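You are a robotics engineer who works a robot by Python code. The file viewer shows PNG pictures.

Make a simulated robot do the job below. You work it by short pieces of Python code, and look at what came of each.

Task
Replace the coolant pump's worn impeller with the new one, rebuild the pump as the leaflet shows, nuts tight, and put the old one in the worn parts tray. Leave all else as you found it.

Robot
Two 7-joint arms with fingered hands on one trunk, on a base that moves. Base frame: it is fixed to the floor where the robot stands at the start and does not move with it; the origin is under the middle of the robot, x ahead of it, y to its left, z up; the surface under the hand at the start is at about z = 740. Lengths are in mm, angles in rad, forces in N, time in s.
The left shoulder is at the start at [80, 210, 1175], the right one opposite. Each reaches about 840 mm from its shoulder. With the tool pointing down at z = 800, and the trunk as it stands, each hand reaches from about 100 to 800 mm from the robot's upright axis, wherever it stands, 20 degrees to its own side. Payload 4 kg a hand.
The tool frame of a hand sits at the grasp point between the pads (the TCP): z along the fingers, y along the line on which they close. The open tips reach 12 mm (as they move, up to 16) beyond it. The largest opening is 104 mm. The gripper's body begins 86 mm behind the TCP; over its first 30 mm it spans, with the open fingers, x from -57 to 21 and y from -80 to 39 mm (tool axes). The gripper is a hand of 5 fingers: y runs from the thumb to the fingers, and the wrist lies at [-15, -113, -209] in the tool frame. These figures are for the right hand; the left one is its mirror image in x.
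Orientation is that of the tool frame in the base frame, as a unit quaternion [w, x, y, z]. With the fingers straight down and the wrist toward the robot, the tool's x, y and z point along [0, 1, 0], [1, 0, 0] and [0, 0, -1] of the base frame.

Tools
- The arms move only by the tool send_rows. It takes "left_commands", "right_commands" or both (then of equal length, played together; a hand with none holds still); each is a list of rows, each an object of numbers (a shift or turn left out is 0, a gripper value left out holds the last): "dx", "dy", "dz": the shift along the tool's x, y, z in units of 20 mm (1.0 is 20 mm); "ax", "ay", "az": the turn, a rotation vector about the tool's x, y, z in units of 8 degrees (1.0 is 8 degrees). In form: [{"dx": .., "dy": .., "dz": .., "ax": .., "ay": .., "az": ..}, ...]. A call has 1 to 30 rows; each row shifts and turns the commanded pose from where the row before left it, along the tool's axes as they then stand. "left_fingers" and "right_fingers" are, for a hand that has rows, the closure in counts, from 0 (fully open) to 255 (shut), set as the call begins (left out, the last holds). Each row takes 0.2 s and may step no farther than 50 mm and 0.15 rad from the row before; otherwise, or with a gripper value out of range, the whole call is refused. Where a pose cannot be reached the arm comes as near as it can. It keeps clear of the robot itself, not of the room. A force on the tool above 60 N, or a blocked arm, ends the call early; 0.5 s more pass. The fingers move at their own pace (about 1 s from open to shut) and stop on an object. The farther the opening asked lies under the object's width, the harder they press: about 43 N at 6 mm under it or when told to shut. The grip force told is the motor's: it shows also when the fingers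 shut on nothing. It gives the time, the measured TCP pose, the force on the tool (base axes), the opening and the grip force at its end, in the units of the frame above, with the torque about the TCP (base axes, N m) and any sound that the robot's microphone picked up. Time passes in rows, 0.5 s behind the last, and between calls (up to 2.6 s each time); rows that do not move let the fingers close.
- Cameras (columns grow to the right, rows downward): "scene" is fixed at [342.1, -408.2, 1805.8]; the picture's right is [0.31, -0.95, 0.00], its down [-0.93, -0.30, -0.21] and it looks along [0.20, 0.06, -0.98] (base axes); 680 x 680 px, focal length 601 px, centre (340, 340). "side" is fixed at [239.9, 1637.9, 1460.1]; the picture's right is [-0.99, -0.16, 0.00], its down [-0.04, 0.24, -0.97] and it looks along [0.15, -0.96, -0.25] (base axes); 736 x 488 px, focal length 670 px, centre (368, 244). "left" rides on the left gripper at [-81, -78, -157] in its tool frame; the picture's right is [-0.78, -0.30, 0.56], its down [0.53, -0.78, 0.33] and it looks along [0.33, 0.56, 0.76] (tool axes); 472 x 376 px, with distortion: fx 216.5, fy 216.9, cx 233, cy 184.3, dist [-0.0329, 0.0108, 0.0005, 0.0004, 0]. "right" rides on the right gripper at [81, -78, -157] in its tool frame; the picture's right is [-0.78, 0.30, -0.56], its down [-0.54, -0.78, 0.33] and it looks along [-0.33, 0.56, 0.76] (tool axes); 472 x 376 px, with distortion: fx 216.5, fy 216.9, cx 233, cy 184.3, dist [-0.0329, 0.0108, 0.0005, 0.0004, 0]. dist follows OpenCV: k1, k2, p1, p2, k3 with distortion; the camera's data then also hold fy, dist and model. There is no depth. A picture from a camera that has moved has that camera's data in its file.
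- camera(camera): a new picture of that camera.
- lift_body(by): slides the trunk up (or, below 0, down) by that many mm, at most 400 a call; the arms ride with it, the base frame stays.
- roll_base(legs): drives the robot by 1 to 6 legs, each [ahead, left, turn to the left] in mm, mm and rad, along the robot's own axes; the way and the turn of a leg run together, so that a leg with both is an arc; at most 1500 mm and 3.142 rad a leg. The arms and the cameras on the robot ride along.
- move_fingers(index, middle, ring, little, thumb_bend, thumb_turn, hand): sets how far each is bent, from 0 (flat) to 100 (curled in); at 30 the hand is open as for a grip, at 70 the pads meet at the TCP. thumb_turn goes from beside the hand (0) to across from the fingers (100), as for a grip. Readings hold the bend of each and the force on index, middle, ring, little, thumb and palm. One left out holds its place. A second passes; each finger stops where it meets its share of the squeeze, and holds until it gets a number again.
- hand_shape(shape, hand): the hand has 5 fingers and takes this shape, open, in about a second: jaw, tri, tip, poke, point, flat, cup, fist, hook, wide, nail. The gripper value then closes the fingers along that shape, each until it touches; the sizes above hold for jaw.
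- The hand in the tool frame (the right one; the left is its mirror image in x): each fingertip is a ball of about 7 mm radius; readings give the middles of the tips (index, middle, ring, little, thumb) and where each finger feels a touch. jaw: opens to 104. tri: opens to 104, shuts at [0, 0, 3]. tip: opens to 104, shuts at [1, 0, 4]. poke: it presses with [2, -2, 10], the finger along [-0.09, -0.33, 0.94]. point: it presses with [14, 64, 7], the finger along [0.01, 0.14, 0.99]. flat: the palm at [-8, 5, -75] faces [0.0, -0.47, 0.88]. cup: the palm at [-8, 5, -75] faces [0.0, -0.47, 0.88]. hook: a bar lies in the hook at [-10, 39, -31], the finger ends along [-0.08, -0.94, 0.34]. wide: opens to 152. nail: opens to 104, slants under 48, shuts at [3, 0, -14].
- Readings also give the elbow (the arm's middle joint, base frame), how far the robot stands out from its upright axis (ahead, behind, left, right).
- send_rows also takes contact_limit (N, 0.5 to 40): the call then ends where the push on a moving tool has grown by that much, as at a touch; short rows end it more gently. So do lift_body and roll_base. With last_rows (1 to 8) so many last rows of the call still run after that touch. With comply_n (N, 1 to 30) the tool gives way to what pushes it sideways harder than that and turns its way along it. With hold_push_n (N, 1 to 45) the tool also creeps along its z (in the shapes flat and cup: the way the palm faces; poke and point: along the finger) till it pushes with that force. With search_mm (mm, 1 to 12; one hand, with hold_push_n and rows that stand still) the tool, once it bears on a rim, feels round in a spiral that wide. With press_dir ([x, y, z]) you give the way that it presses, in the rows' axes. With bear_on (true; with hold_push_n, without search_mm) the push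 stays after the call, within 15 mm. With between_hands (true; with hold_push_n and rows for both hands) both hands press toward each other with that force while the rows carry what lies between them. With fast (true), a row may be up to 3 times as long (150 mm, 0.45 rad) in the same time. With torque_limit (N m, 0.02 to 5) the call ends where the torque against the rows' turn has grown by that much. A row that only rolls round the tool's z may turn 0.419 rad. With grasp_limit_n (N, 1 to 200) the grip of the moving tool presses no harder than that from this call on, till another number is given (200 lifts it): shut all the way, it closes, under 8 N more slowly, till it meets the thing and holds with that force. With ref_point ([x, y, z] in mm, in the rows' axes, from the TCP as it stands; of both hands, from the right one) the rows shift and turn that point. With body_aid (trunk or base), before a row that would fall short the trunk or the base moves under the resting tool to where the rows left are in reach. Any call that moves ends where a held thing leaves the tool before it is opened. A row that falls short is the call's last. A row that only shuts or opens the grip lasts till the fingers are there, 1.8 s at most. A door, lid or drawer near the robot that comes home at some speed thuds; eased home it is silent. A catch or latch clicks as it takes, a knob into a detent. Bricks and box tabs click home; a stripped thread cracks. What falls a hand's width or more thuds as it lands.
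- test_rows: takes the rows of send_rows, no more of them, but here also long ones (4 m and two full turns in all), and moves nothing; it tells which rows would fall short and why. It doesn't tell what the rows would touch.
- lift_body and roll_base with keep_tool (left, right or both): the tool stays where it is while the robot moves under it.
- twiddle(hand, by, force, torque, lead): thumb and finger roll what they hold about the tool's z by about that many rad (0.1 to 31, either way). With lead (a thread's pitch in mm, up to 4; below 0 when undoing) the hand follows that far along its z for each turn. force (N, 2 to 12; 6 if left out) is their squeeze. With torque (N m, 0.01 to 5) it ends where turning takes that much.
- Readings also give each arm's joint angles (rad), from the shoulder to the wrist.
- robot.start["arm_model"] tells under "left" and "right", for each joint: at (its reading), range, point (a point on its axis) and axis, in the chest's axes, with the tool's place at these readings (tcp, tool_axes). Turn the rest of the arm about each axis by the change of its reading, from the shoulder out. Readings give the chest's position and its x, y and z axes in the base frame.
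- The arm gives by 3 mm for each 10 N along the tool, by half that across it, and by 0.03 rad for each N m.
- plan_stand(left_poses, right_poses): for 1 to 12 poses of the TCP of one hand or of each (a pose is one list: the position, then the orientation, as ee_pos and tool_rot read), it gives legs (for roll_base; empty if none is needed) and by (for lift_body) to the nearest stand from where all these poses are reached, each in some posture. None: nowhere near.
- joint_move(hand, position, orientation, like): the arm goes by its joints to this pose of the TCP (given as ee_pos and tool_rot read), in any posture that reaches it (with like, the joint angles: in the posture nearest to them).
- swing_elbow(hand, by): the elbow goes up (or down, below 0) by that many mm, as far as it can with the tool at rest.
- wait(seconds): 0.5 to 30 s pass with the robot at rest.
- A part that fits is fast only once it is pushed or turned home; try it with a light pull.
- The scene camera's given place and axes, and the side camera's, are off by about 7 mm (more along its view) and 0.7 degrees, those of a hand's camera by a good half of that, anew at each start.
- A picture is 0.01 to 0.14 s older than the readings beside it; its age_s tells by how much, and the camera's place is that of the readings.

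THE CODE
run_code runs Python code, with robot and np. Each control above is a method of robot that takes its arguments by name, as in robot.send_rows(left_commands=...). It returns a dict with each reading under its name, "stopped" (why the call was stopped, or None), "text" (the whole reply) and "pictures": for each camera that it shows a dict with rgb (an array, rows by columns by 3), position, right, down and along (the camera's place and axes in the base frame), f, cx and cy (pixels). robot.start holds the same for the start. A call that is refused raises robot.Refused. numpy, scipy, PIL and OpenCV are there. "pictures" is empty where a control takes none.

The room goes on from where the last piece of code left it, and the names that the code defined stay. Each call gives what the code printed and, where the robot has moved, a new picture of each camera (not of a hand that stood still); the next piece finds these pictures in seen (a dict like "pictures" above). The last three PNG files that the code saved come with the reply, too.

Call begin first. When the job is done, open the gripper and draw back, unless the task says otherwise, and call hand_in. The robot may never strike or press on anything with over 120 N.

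Request:
begin()

```text
The code runs in /workdir/runs/start0.
time_s: 0.0
left_ee_pos: [510.8, -24.6, 1095.5]
left_tool_rot: [-0.001, 0.707, 0.707, 0.0]
left_wrist_force: [0.7, 0.3, -1.1]
left_torque: [0.01, 0.01, 0.01]
left_width: 103.6
left_grip_force: 0.0
left_shape: jaw
left_bend: [30.0, 30.0, 30.0, 30.0, 30.0, 97.0]
left_finger forces: [0.1, 0.1, 0.1, 0.1, 0.0, 0.1]
left_fingertips: [[-5.8, 58.0, 2.7], [11.4, 58.8, 4.1], [27.9, 59.6, -0.3], [43.2, 56.9, -18.4], [0.6, -58.1, 2.1]]
left_joint angles: [-0.747, 1.147, 0.194, 1.534, -0.595, -2.014, 0.173]
left_elbow: [270.0, 27.1, 1035.2]
right_ee_pos: [375.0, -434.7, 1030.3]
right_tool_rot: [-0.001, 0.707, 0.707, 0.001]
right_wrist_force: [-0.9, -0.3, 0.4]
right_torque: [-0.02, -0.01, -0.01]
right_width: 103.7
right_grip_force: 0.1
right_shape: jaw
right_bend: [30.0, 30.0, 30.0, 30.0, 30.0, 97.0]
right_finger forces: [0.0, 0.0, 0.0, 0.0, 0.1, 0.0]
right_fingertips: [[6.9, 58.2, 3.3], [-11.2, 59.4, 4.2], [-27.9, 59.2, 0.6], [-43.1, 57.1, -18.9], [-0.6, -58.7, 2.6]]
right_joint angles: [1.309, 0.883, -0.452, 1.95, 0.977, -2.014, -0.147]
right_elbow: [127.1, -424.5, 972.8]
trunk travel left (down, up): [-550.0, 290.0]
robot x, y, heading: [1.3, 1.7, 0.003]
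stands out: [587.0, 270.0, 299.0, 500.0]
chest position: [3.2, -2.0, 1174.7]
chest axes: [[1.0, 0.0, -0.0022], [0.0, 1.0, 0.0017], [0.0022, -0.0017, 1.0]]
at 0 s; pictures: scene, right, left, side
```

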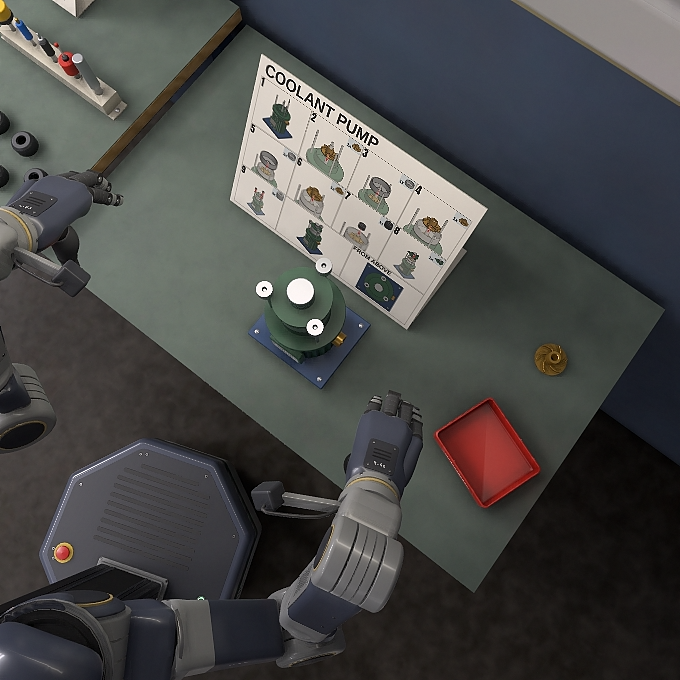

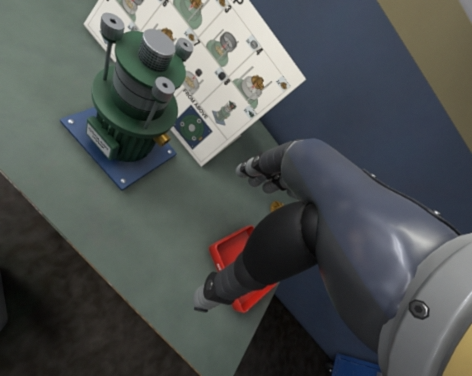

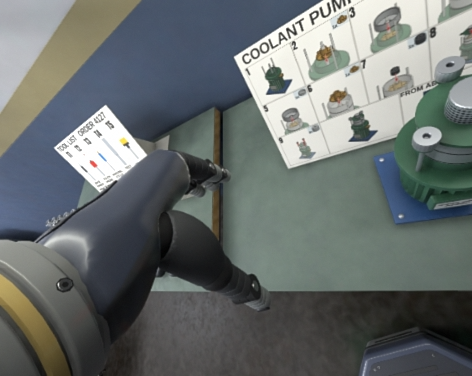

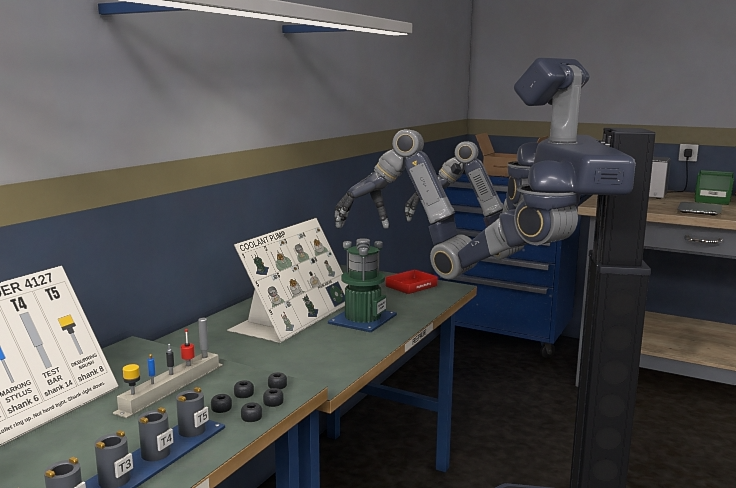

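```python
from PIL import Image
import cv2, json
print(robot.start.keys())
P=robot.start['pictures']
for k,v in P.items():
    print(k,{a:(b if a!='rgb' else b.shape) for a,b in v.items()})
def crop(img,x0,y0,x1,y1,s,name):
    im=Image.fromarray(img[y0:y1,x0:x1]).resize((int((x1-x0)*s),int((y1-y0)*s)),Image.LANCZOS); im.save(name)
crop(P['scene']['rgb'],220,40,500,340,4,'a.png')
crop(P['scene']['rgb'],230,240,390,400,6,'b.png')
crop(P['side']['rgb'],220,200,460,350,5,'c.png')
print(robot.start['arm_model'])
```

```text
dict_keys(['stopped', 'text', 'time_s', 'left_ee_pos', 'left_tool_rot', 'left_wrist_force', 'left_torque', 'left_width', 'left_grip_force', 'left_shape', 'left_bend', 'left_finger forces', 'left_fingertips', 'left_joint angles', 'left_elbow', 'right_ee_pos', 'right_tool_rot', 'right_wrist_force', 'right_torque', 'right_width', 'right_grip_force', 'right_shape', 'right_bend', 'right_finger forces', 'right_fingertips', 'right_joint angles', 'right_elbow', 'trunk travel left (down, up)', 'robot x, y, heading', 'stands out', 'chest position', 'chest axes', 'pictures', 'arm_model'])
scene {'position': array([ 342.1, -408.2, 1805.8]), 'right': array([ 0.3076, -0.9515,  0.    ]), 'down': array([-0.9303, -0.3008, -0.2099]), 'along': array([ 0.1997,  0.0646, -0.9777]), 'f': 600.7, 'cx': 340.0, 'cy': 340.0, 'age_s': 0.105, 'rgb': (680, 680, 3)}
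right {'position': array([ 295.6, -354.3, 1188.8]), 'right': array([ 0.2964, -0.7773,  0.5548]), 'down': array([-0.7776, -0.5338, -0.3324]), 'along': array([ 0.5546, -0.3329, -0.7627]), 'f': 216.5, 'cx': 233.0, 'cy': 184.3, 'fy': 216.9, 'dist': array([-0.0329,  0.0108,  0.0005,  0.0004,  0.    ]), 'model': 'radial', 'age_s': 0.099, 'rgb': (376, 472, 3)}
left {'position': array([ 433.1, -105.7, 1252.8]), 'right': array([-0.2972, -0.7756, -0.5569]), 'down': array([-0.7771,  0.5354, -0.3309]), 'along': array([ 0.5547,  0.3344, -0.7618]), 'f': 216.5, 'cx': 233.0, 'cy': 184.3, 'fy': 216.9, 'dist': array([-0.0329,  0.0108,  0.0005,  0.0004,  0.    ]), 'model': 'radial', 'age_s': 0.103, 'rgb': (376, 472, 3)}
side {'position': array([ 239.9, 1637.9, 1460.1]), 'right': array([-0.9878, -0.1558,  0.    ]), 'down': array([-0.0385,  0.2438, -0.9691]), 'along': array([ 0.1509, -0.9572, -0.2469]), 'f': 670.4, 'cx': 368.0, 'cy': 244.0, 'age_s': 0.1, 'rgb': (488, 736, 3)}
{'left': {'at': [-0.74648, 1.14738, 0.19443, 1.53327, -0.59516, -2.01359, 0.17314], 'range': [[-1.8675, 1.8675], [-1.15192, 2.16421], [-2.56563, 2.56563], [0.03491, 2.56563], [-2.86234, 2.86234], [-2.00713, 2.00713], [-3.00197, 3.00197]], 'point': [[77.3, 212.1, 69.9], [77.4, 212.0, -0.1], [137.7, 156.2, -36.9], [270.0, 28.7, -140.5], [300.1, 26.2, -47.2], [391.9, -5.1, 132.2], [434.2, -5.2, 76.4]], 'axis': [[-0.0022, 0.0017, 1.0], [-0.6791, -0.7341, -0.0002], [-0.6701, 0.6198, 0.4084], [-0.6083, -0.7739, 0.1762], [-0.4501, 0.1535, -0.8797], [-0.1372, -0.9853, -0.1018], [-0.6045, 0.0019, 0.7966]], 'slides': [False, False, False, False, False, False, False], 'tcp': [506.1, -20.6, -76.6], 'tool_axes': [[-0.0001, 1.0, -0.0024], [1.0, 0.0001, 0.0033], [0.0033, -0.0024, -1.0]]}, 'right': {'at': [1.309, 0.88279, -0.45274, 1.95006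, 0.97756, -2.01341, -0.14608], 'range': [[-1.8675, 1.8675], [-1.15192, 2.16421], [-2.56563, 2.56563], [0.03491, 2.56563], [-2.86234, 2.86234], [-2.00713, 2.00713], [-3.00197, 3.00197]], 'point': [[77.3, -207.9, 70.6], [77.4, -208.0, 0.6], [95.5, -275.2, -56.4], [126.4, -423.4, -203.3], [162.1, -418.7, -112.0], [254.7, -445.1, 67.8], [296.9, -445.3, 12.0]], 'axis': [[0.0022, -0.0017, -1.0], [-0.9659, -0.2588, -0.0017], [0.2013, -0.7473, -0.6333], [-0.7974, -0.5005, 0.3371], [0.4539, -0.1294, 0.8816], [-0.1161, -0.9896, -0.0855], [0.6039, -0.002, -0.797]], 'slides': [False, False, False, False, False, False, False], 'tcp': [368.7, -430.6, -141.2], 'tool_axes': [[0.0, 1.0, -0.0025], [1.0, 0.0, 0.0026], [0.0026, -0.0025, -1.0]]}}
at 0 s; pictures: a.png, b.png, c.png
```

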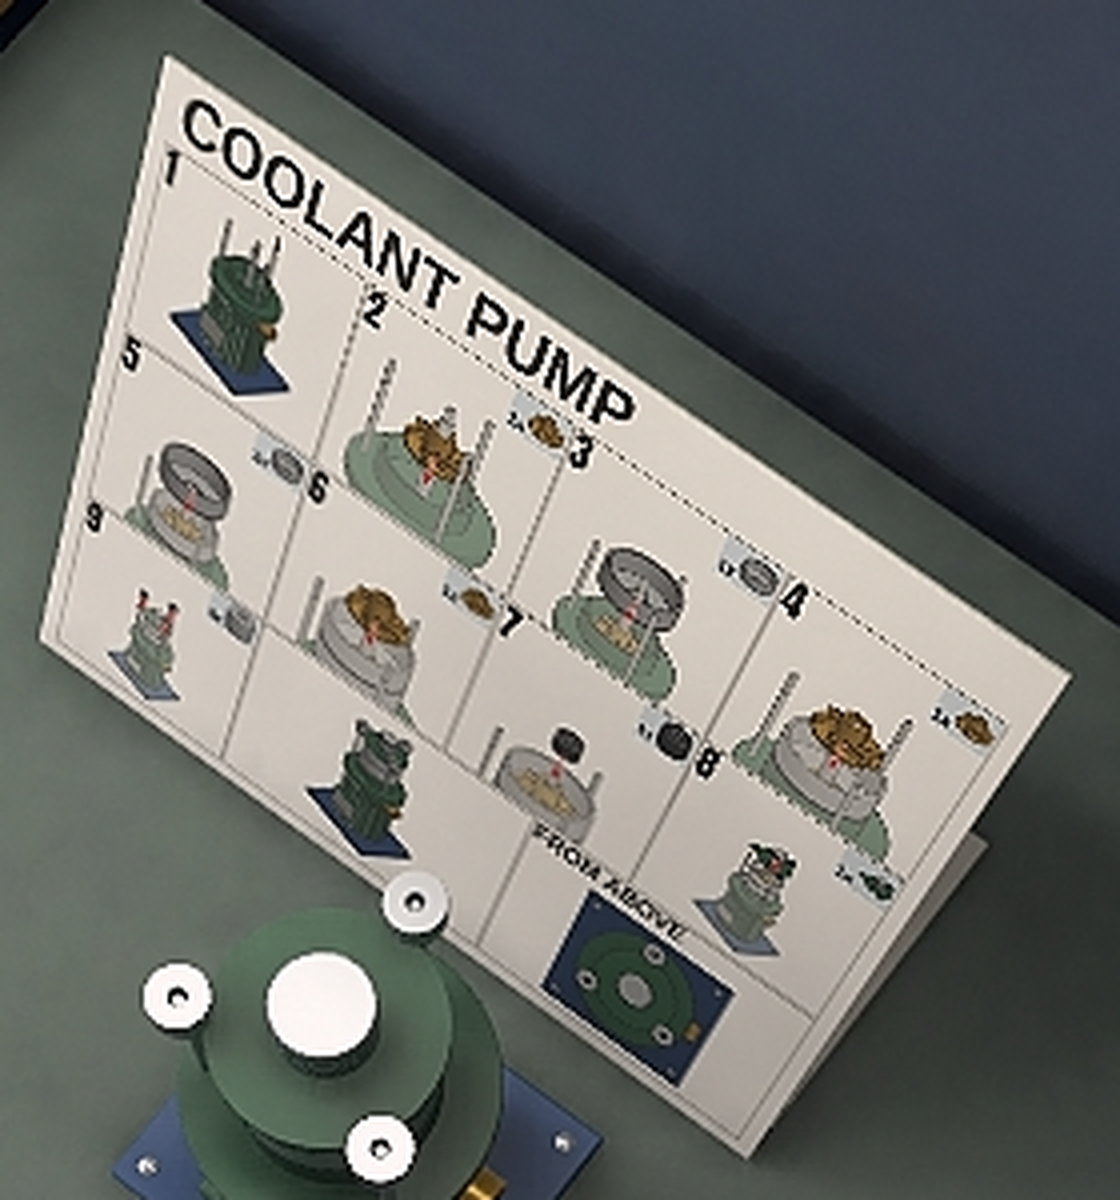

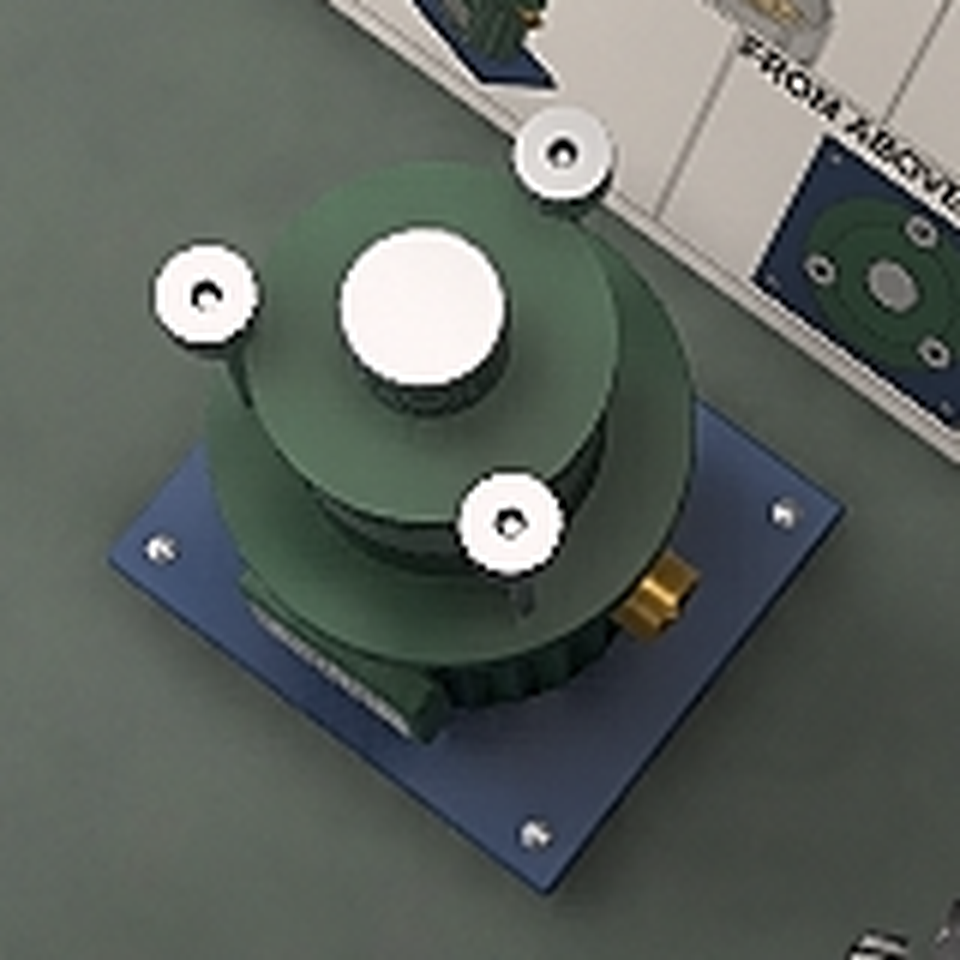

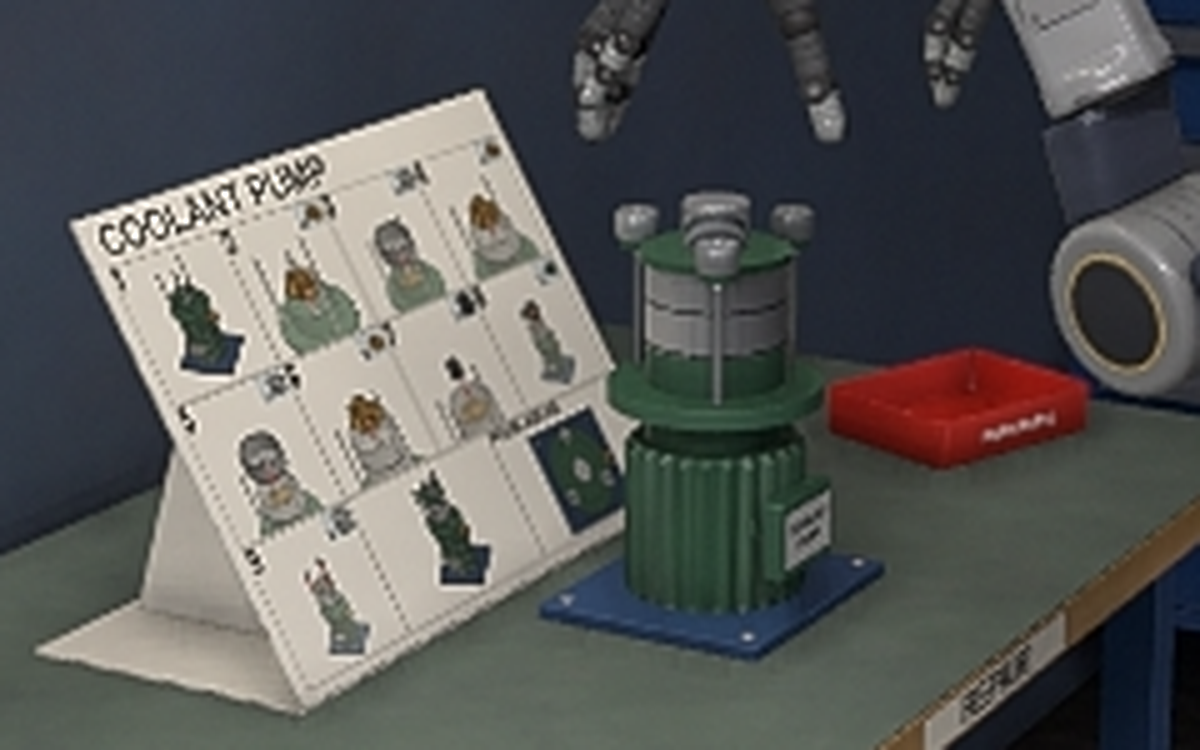

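```python
from scipy.spatial.transform import Rotation as Rot
from scipy.optimize import least_squares
np.set_printoptions(precision=2,suppress=True,linewidth=160)
def Kd(p):
    K=np.array([[p['f'],0,p['cx']],[0,p.get('fy',p['f']),p['cy']],[0,0,1.]])
    d=np.array(p['dist'],float) if 'dist' in p else np.zeros(5)
    return K,d
def Rc(p): return np.array([p['right'],p['down'],p['along']]).T
def ray(p,u,v):
    K,d=Kd(p)
    n=cv2.undistortPoints(np.array([[[u,v]]],float),K,d)[0,0]
    r=Rc(p)@np.array([n[0],n[1],1.]); return np.array(p['position'],float),r/np.linalg.norm(r)
def proj(p,X):
    K,d=Kd(p); X=np.atleast_2d(np.array(X,float))
    Xc=(X-p['position'])@Rc(p)
    uv,_=cv2.projectPoints(Xc.reshape(-1,1,3),np.zeros(3),np.zeros(3),K,d)
    return uv.reshape(-1,2)
def onz(p,u,v,z):
    o,r=ray(p,u,v); return o+r*(z-o[2])/r[2]
def tri(obs):
    A=np.zeros((3,3));b=np.zeros(3)
    for p,u,v in obs:
        o,r=ray(p,u,v); M=np.eye(3)-np.outer(r,r); A+=M;b+=M@o
    X=np.linalg.solve(A,b)
    return X,[np.round(proj(p,X)[0]-[u,v],1) for p,u,v in obs]
S=P['scene'];SD=P['side']
def s6(x,y): return (230+x/6-0.5,240+y/6-0.5)
def sd5(x,y): return (220+x/5-0.5,200+y/5-0.5)
print('knob',tri([(S,*s6(423,306)),(SD,*sd5(716,198)),(P['right'],158,42)]))
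print('nutL',tri([(S,*s6(207,294)),(SD,*sd5(718,238)),(P['right'],111,21),(P['left'],427,135)]))
print('nutFar',tri([(S,*s6(562,153)),(SD,*sd5(636,210)),(P['right'],185,44),(P['left'],452,63)]))
print('nutR',tri([(S,*s6(511,522)),(SD,*sd5(793,208)),(P['right'],165,85)]))
print('plate corner',tri([(S,*s6(108,558)),(SD,*sd5(758,650)),(P['right'],60,121),(P['left'],395,225)]))
for n,(u,v) in dict(newimp=(550,359),tray1=(492,398),tray2=(540,469),tray3=(484,507),tray4=(435,434),t1=(474,592),t2=(664,310),t3=(247,26),t4=(85,287),l1=(230,200),l2=(408,329)).items():
    print(n,onz(S,u,v,740),onz(S,u,v,770))
print(tri([(S,262,54),(SD,234,244)]),tri([(S,488,209),(SD,317,218)]))
crop(P['scene']['rgb'],520,330,580,390,12,'a.png')
crop(P['right']['rgb'],50,0,310,200,5,'b.png')
crop(P['left']['rgb'],230,0,472,240,5,'c.png')
```

```text
knob (array([ 559.99, -275.  ,  983.91]), [array([-1.9,  0.2]), array([-0.8, -0.9]), array([0.3, 3.5])])
nutL (array([ 547.24, -222.29,  972.82]), [array([-2.8,  1.7]), array([ 0.2, -0.7]), array([1.8, 5. ]), array([-4.2, -2.9])])
nutFar (array([ 609.36, -294.89,  971.15]), [array([-0.7,  1.3]), array([ 0.2, -1.3]), array([-1.3,  4.5]), array([-5.9, -1.8])])
nutR (array([ 519.35, -311.16,  970.2 ]), [array([-1.1,  0.4]), array([-1. , -0.8]), array([-0.6,  2.7])])
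plate corner (array([ 515.25, -170.12,  737.45]), [array([-2.6,  2.9]), array([0.2, 0.1]), array([0.8, 0.8]), array([-2. , -3.6])])
newimp [ 642.9  -708.72  740.  ] [ 634.43 -700.26  770.  ]
tray1 [ 542.57 -627.36  740.  ] [ 536.93 -621.19  770.  ]
tray2 [ 448.74 -738.32  740.  ] [ 445.74 -729.03  770.  ]
tray3 [ 357.33 -662.41  740.  ] [ 356.9  -655.26  770.  ]
tray4 [ 450.49 -548.42  740.  ] [ 447.44 -544.47  770.  ]
t1 [ 220.14 -682.05  740.  ] [ 223.57 -674.35  770.  ]
t2 [ 796.17 -885.98  740.  ] [ 783.39 -872.53  770.  ]
t3 [1125.96   45.08  740.  ] [1103.89   32.32  770.  ]
t4 [510.11 141.88 740.  ] [505.38 126.4  770.  ]
l1 [755.43 -53.68 740.  ] [743.79 -63.66 770.  ]
l2 [ 617.41 -449.35  740.  ] [ 609.66 -448.19  770.  ]
(array([ 896.01, -103.24,  996.66]), [array([-0.1,  1. ]), array([-0.4, -0.2])]) (array([ 753.64, -499.36,  993.58]), [array([-0.8,  3.4]), array([-1.3, -0.6])])
at 0 s; pictures: a.png, b.png, c.png
```

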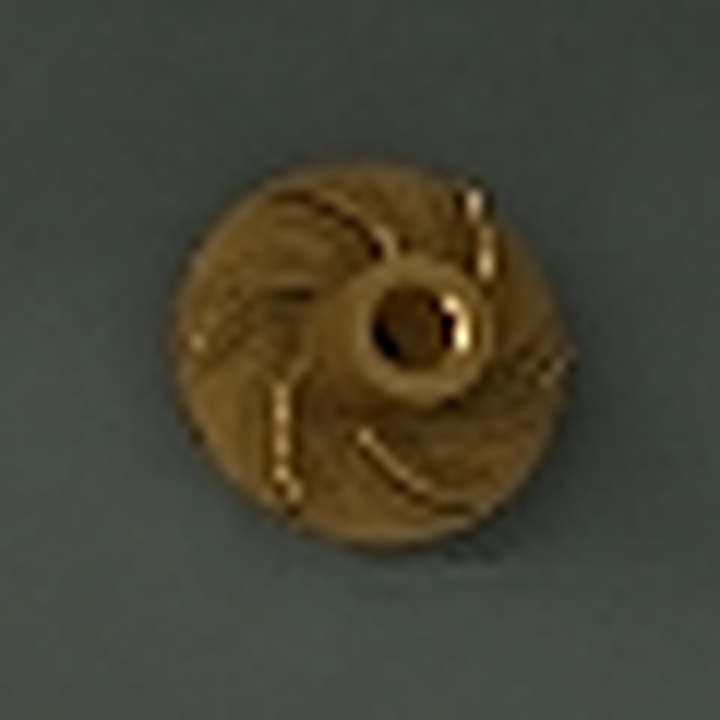

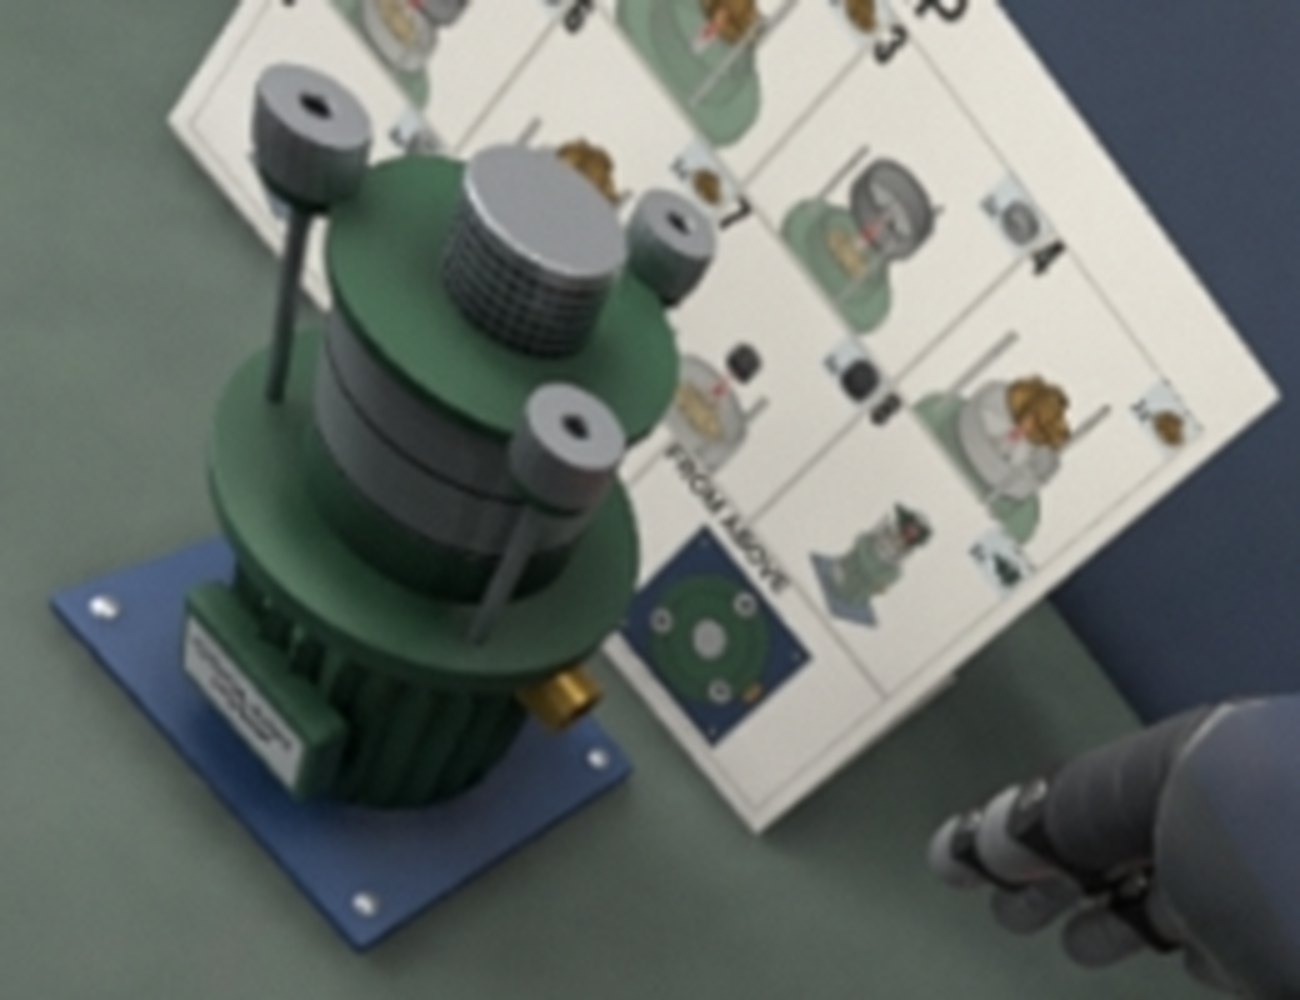

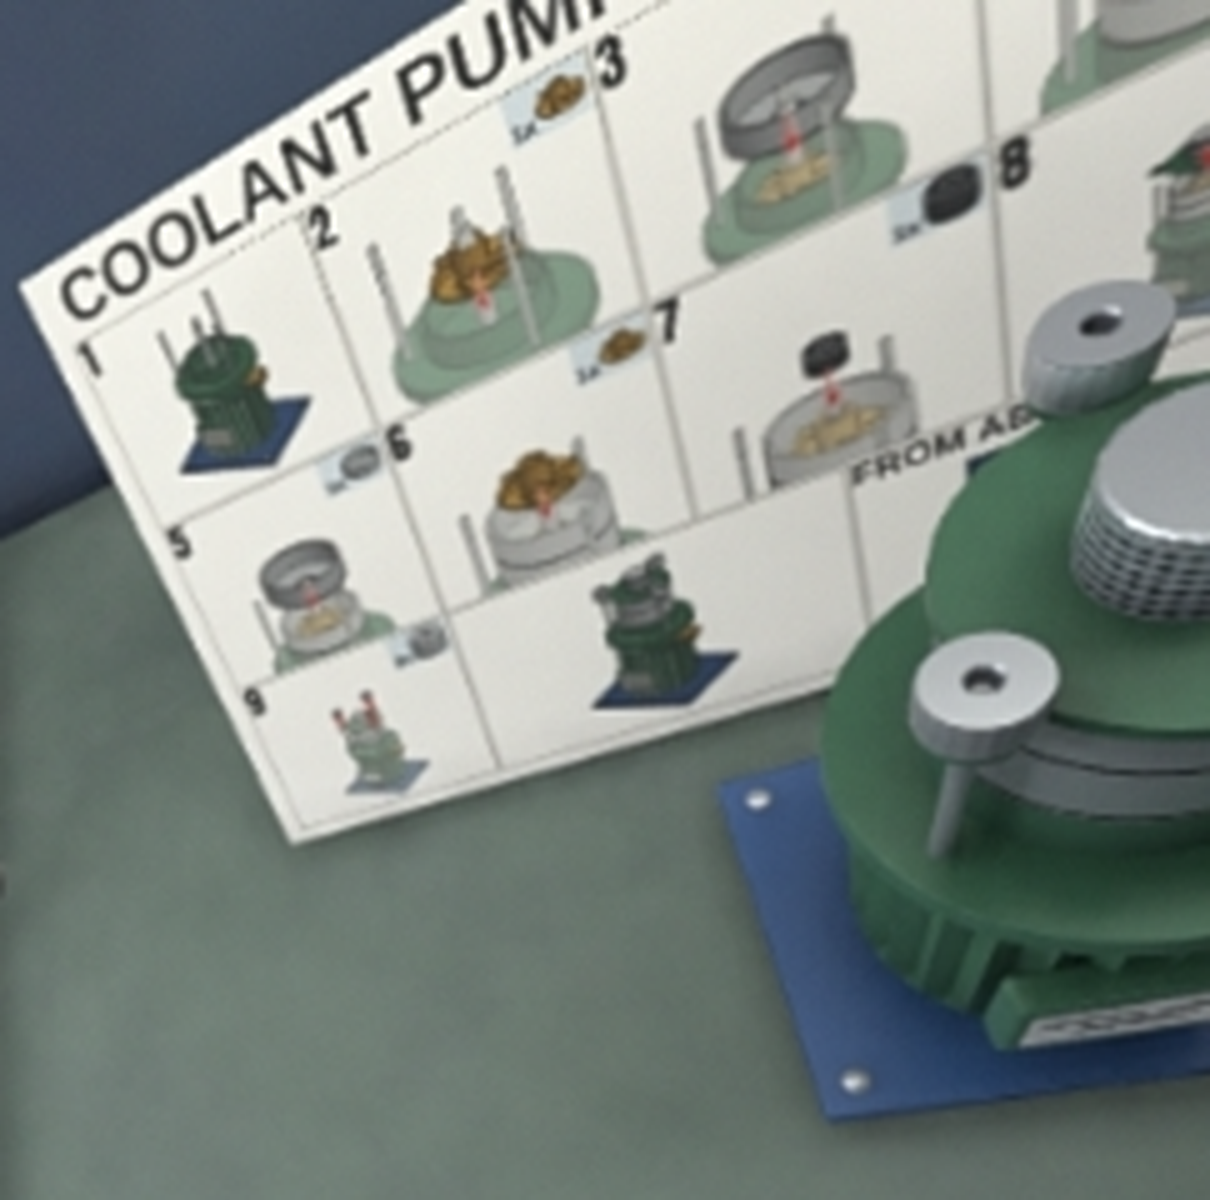

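```python
import time, pickle
L=dict(robot.start)
def upd(r):
    global L
    L.update({k:v for k,v in r.items() if k not in('pictures',)})
    return r
def q2R(q): return Rot.from_quat([q[1],q[2],q[3],q[0]]).as_matrix()
def R2q(R):
    q=Rot.from_matrix(R).as_quat(); return [float(q[3]),float(q[0]),float(q[1]),float(q[2])]
def pose(h): return np.array(L[h+'_ee_pos'],float),q2R(L[h+'_tool_rot'])
RD=np.array([[0,1,0],[1,0,0],[0,0,-1.]]).T
def Rz(deg): return Rot.from_euler('z',deg,degrees=True).as_matrix()
def Rdown(yaw): return Rz(yaw)@RD   # yaw: heading of tool y
def mkrows(p0,R0,p1,R1,step=25,astep=0.12,n=None):
    p1=np.array(p1,float)
    rv=Rot.from_matrix(R0.T@R1).as_rotvec()
    if n is None: n=int(max(1,np.ceil(np.linalg.norm(p1-p0)/step),np.ceil(np.linalg.norm(rv)/astep)))
    rows=[]
    for i in range(n):
        Ri=R0@Rot.from_rotvec(rv*i/n).as_matrix()
        d=Ri.T@(p1-p0)/n/20; a=rv/n/np.radians(8)
        rows.append(dict(dx=float(d[0]),dy=float(d[1]),dz=float(d[2]),ax=float(a[0]),ay=float(a[1]),az=float(a[2])))
    return rows
Z=dict(dx=0.,dy=0.,dz=0.)
def st(h,full=False):
    p,R=pose(h)
    s=f"{h} t={L['time_s']} p={np.round(p,1)} z={np.round(R[:,2],3)} yaw={np.degrees(np.arctan2(R[1,1],R[0,1])):.1f} F={L[h+'_wrist_force']} T={L[h+'_torque']} w={L[h+'_width']} g={L[h+'_grip_force']} ff={L[h+'_finger forces']} stop={L['stopped']}"
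    if full: s+=f"\n  q={L[h+'_joint angles']} elbow={L[h+'_elbow']} tips={L[h+'_fingertips']} bend={L[h+'_bend']}"
    print(s)
def send(h,rows,fingers=None,**kw):
    a={h+'_commands':rows}
    if fingers is not None: a[h+'_fingers']=int(fingers)
    return upd(robot.send_rows(**a,**kw))
def test(h,p1,R1,p0=None,R0=None):
    a,b=pose(h)
    rows=mkrows(a,b,p1,R1,n=10)
    r=robot.test_rows(**{h+'_commands':rows}); print(r['text']); return r
def move(h,p1,R1=None,step=25,astep=0.12,fingers=None,quiet=False,**kw):
    p0,R0=pose(h)
    if R1 is None: R1=R0
    rows=mkrows(p0,R0,p1,R1,step,astep)
    for i in range(0,len(rows),30):
        r=send(h,rows[i:i+30],fingers,**kw)
        if r['stopped']: break
    if not quiet or r['stopped']: st(h)
    return r
r=upd(robot.lift_body(by=180)); print(r['text'])
```

```text
time_s: 2.8
left_ee_pos: [511.0, -24.0, 1276.2]
left_tool_rot: [-0.001, 0.707, 0.707, 0.0]
left_wrist_force: [-0.5, -0.8, -0.2]
left_torque: [0.0, 0.02, -0.02]
left_width: 103.6
left_grip_force: 0.0
left_shape: jaw
left_bend: [30.0, 30.0, 30.0, 30.0, 30.0, 97.0]
left_finger forces: [0.0, 0.0, 0.0, 0.0, 0.0, 0.0]
left_fingertips: [[-5.8, 58.0, 2.7], [11.4, 58.8, 4.1], [27.9, 59.6, -0.3], [43.2, 56.9, -18.4], [0.6, -58.1, 2.1]]
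left_joint angles: [-0.747, 1.145, 0.197, 1.534, -0.597, -2.014, 0.171]
left_elbow: [273.7, 23.9, 1212.8]
right_ee_pos: [373.4, -435.6, 1210.1]
right_tool_rot: [-0.002, 0.707, 0.707, 0.0]
right_wrist_force: [-0.6, 0.7, -0.1]
right_torque: [-0.02, 0.04, -0.03]
right_width: 103.7
right_grip_force: 0.1
right_shape: jaw
right_bend: [30.0, 30.0, 30.0, 30.0, 30.0, 97.0]
right_finger forces: [0.0, 0.1, 0.0, 0.0, 0.0, 0.0]
right_fingertips: [[6.9, 58.2, 3.3], [-11.2, 59.4, 4.2], [-27.9, 59.2, 0.6], [-43.1, 57.1, -18.9], [-0.6, -58.7, 2.6]]
right_joint angles: [1.307, 0.881, -0.45, 1.948, 0.976, -2.014, -0.148]
right_elbow: [130.6, -424.7, 1149.6]
trunk travel left (down, up): [-730.0, 110.0]
robot x, y, heading: [1.3, 1.7, 0.003]
stands out: [587.0, 270.0, 299.0, 500.0]
chest position: [3.3, -3.3, 1355.2]
chest axes: [[1.0, 0.0, -0.0023], [0.0, 1.0, 0.0018], [0.0023, -0.0018, 1.0]]
at 3 s; pictures: scene, right, left, side
```

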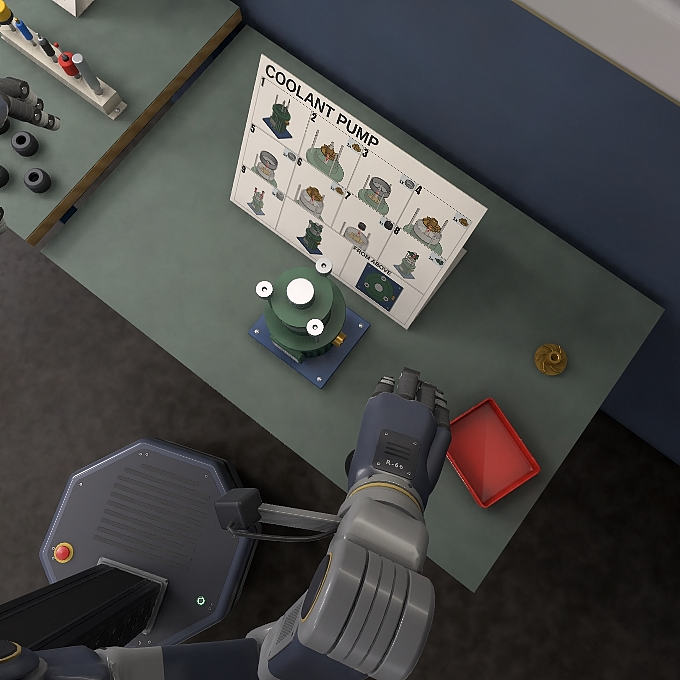

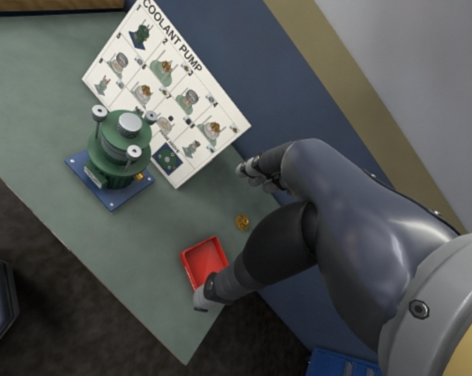

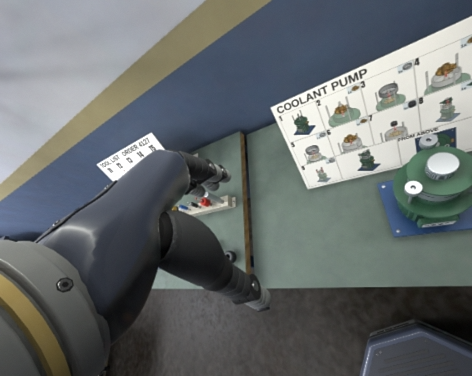

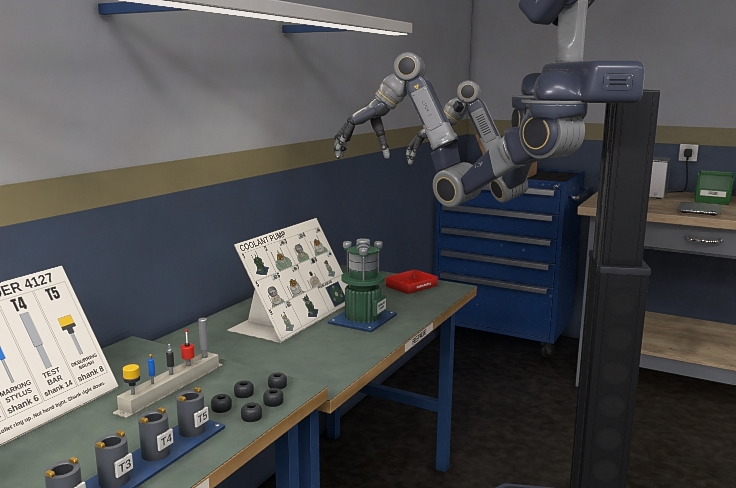

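```python
AM=robot.start['arm_model']
def fk(h,q,chest=None):
    m=AM[h]; T=np.eye(4); pts=[]
    for i in range(7):
        a=np.array(m['axis'][i]);a/=np.linalg.norm(a);p=np.array(m['point'][i])
        pts.append((T@np.r_[p,1])[:3])
        R=Rot.from_rotvec(a*(q[i]-m['at'][i])).as_matrix()
        Ti=np.eye(4);Ti[:3,:3]=R;Ti[:3,3]=p-R@p
        T=T@Ti
    tcp=(T@np.r_[m['tcp'],1])[:3]; Rt=T[:3,:3]@np.array(m['tool_axes']).T
    cp=np.array(L['chest position']) if chest is None else np.array(chest); CR=np.array(L['chest axes']).T
    return cp+CR@tcp,CR@Rt,[cp+CR@x for x in pts]
def ik(h,p,R,q0=None,chest=None,w=0.02):
    rg=np.array(AM[h]['range'])
    q0=np.array(L[h+'_joint angles'] if q0 is None else q0); q0=np.clip(q0,rg[:,0]+1e-3,rg[:,1]-1e-3)
    def f(q):
        a,b,_=fk(h,q,chest)
        mid=rg.mean(1);hw=(rg[:,1]-rg[:,0])/2
        return np.r_[(a-p),200*Rot.from_matrix(R.T@b).as_rotvec(),w*10*(q-q0),1.0*((q-mid)/hw)**4]
    s=least_squares(f,q0,bounds=(rg[:,0],rg[:,1]))
    return s.x,np.linalg.norm(s.fun[:6]),np.min(np.r_[s.x-rg[:,0],rg[:,1]-s.x])
for h in('left','right'):
    print(fk(h,L[h+'_joint angles'])[0],L[h+'_ee_pos'])
nT=np.array([0.943,-0.332,0]); tT=np.array([0.332,0.943,0])
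for p,y in [((560,-275,975),-20),((560,-275,975),0),((560,-275,975),30),((560,-275,975),-60),((560,-275,1080),-20),((560,-275,890),-20),((640,-706,755),-30),((450,-500,755),-20),((560,-560,755),-20),((450,-640,780),-20)]:
    print('R',p,y,*ik('right',np.array(p,float),Rdown(y)))
for p,y in [((680,-60,900),-20),((680,-60,900),-50),((560,-275,975),-40),((560,-275,975),-70),((560,-50,755),-20),((680,-130,930),-40)]:
    print('L',p,y,*ik('left',np.array(p,float),Rdown(y)))
```

```text
[ 509.03  -23.03 1276.1 ] [511.0, -24.0, 1276.2]
[ 371.85 -433.87 1211.95] [373.4, -435.6, 1210.1]
R (560, -275, 975) -20 [ 0.73  0.51 -0.88  1.52  0.07 -1.28  0.55] 0.0006614120496089004 0.7253720244863364
R (560, -275, 975) 0 [ 0.83  0.53 -0.88  1.5   0.35 -1.19  0.1 ] 0.00031446860786127974 0.8189209119657417
R (560, -275, 975) 30 [ 0.9   0.67 -0.93  1.34  0.85 -1.19 -0.54] 0.00017469815000541313 0.8145850881476917
R (560, -275, 975) -60 [ 0.08  0.51 -0.22  1.34 -0.48 -1.57  1.1 ] 0.002098745114109332 0.4377801691413108
R (560, -275, 1080) -20 [ 0.92  1.07 -1.34  1.66  0.55 -1.43  0.93] 0.001191574942054799 0.5746583930289535
R (560, -275, 890) -20 [ 0.7   0.4  -0.85  1.32 -0.02 -1.02  0.55] 0.0006431257410151867 0.9850611320141147
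R (640, -706, 755) -30 [ 0.77  0.95 -0.51  0.03  0.9  -0.15 -0.56] 135.50355145980603 1.0091913416054865e-11
R (450, -500, 755) -20 [ 1.01  0.37 -0.37  0.8   0.55 -0.57 -0.65] 0.000577146673291039 0.7618963504599111
R (560, -560, 755) -20 [ 0.72  0.86 -0.31  0.03  0.98 -0.3  -0.94] 24.354684454570986 6.938893903907228e-18
R (450, -640, 780) -20 [ 1.01  0.9  -0.28  0.03  1.07 -0.52 -1.27] 3.0484583569520063 6.938893903907228e-18
L (680, -60, 900) -20 [-0.44  1.08  0.36  0.14 -0.38 -0.57  0.06] 0.05356449147498995 0.10598268899279575
L (680, -60, 900) -50 [-0.33  1.13  0.56  0.03  0.   -0.63 -0.92] 12.87807891720853 6.938893903907228e-18
L (560, -275, 975) -40 [-0.82  1.17  0.32  0.22 -0.34 -0.74  0.07] 0.026732624110685863 0.18792724132318708
L (560, -275, 975) -70 [-0.7   1.27  0.54  0.03 -0.07 -0.75 -0.79] 9.208622413730659 6.938893903907228e-18
L (560, -50, 755) -20 [-0.57  0.65  0.29  0.38 -0.36 -0.38  0.22] 0.005395518676763398 0.3483128320760896
L (680, -130, 930) -40 [-0.46  1.18  0.36  0.03 -0.09 -0.55 -0.42] 15.942836431163347 6.938893903907228e-18
at 3 s; pictures: none, as the robot has not moved
```

```python
r=upd(robot.lift_body(by=-85))
VIEWS={}
def snap(cam,name=None):
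    r=robot.camera(camera=cam); p=r['pictures'][cam]
    p=dict(p)
    if cam in('left','right'): p['pose']=pose(cam)
    if name: VIEWS[name]=p
    return p
def show(p,name,s=3,box=None,pts=None):
    img=p['rgb'] if isinstance(p,dict) else p
    if box is None: box=(0,0,img.shape[1],img.shape[0])
    x0,y0,x1,y1=[int(round(b)) for b in box]
    x0=max(x0,0);y0=max(y0,0);x1=min(x1,img.shape[1]);y1=min(y1,img.shape[0])
    im=cv2.resize(np.ascontiguousarray(img[y0:y1,x0:x1]),None,fx=s,fy=s,interpolation=cv2.INTER_CUBIC)
    if pts is not None:
        for u,v in pts:
            if np.isfinite(u) and abs(u)<5000 and abs(v)<5000: cv2.circle(im,(int(round((u-x0+.5)*s-.5)),int(round((v-y0+.5)*s-.5))),1,(255,0,255),-1)
    Image.fromarray(im).save(name); return im
move('left',(600,-60,1080),Rdown(-20))
move('left',(670,-90,920),Rdown(-20))
p=snap('left','L1'); show(p,'a.png',3)
st('left',True)
```

```text
left t=6.7 p=[ 597.   -56.8 1081.3] z=[-0.  0. -1.] yaw=-19.8 F=[-1.0, -0.2, -0.2] T=[0.01, 0.02, 0.01] w=103.6 g=0.0 ff=[0.0, 0.1, 0.0, 0.0, 0.1, 0.1] stop=None
left t=8.8 p=[673.9 -92.1 918.7] z=[ 0. -0. -1.] yaw=-20.4 F=[-0.2, 1.0, -0.1] T=[-0.02, 0.01, -0.01] w=103.6 g=0.1 ff=[0.0, 0.0, 0.1, 0.0, 0.0, 0.0] stop=None
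left t=8.8 p=[673.9 -92.1 918.7] z=[ 0. -0. -1.] yaw=-20.4 F=[-0.2, 1.0, -0.1] T=[-0.02, 0.01, -0.01] w=103.6 g=0.1 ff=[0.0, 0.0, 0.1, 0.0, 0.0, 0.0] stop=None
  q=[-0.543, 1.044, 0.272, 0.564, -0.267, -0.939, 0.058] elbow=[291.1, 75.1, 1103.1] tips=[[-5.8, 58.0, 2.7], [11.4, 58.8, 4.1], [27.9, 59.6, -0.3], [43.2, 56.9, -18.4], [0.6, -58.1, 2.1]] bend=[30.0, 30.0, 30.0, 30.0, 30.0, 97.0]
at 9 s; pictures: scene, right, left, side, a.png
```

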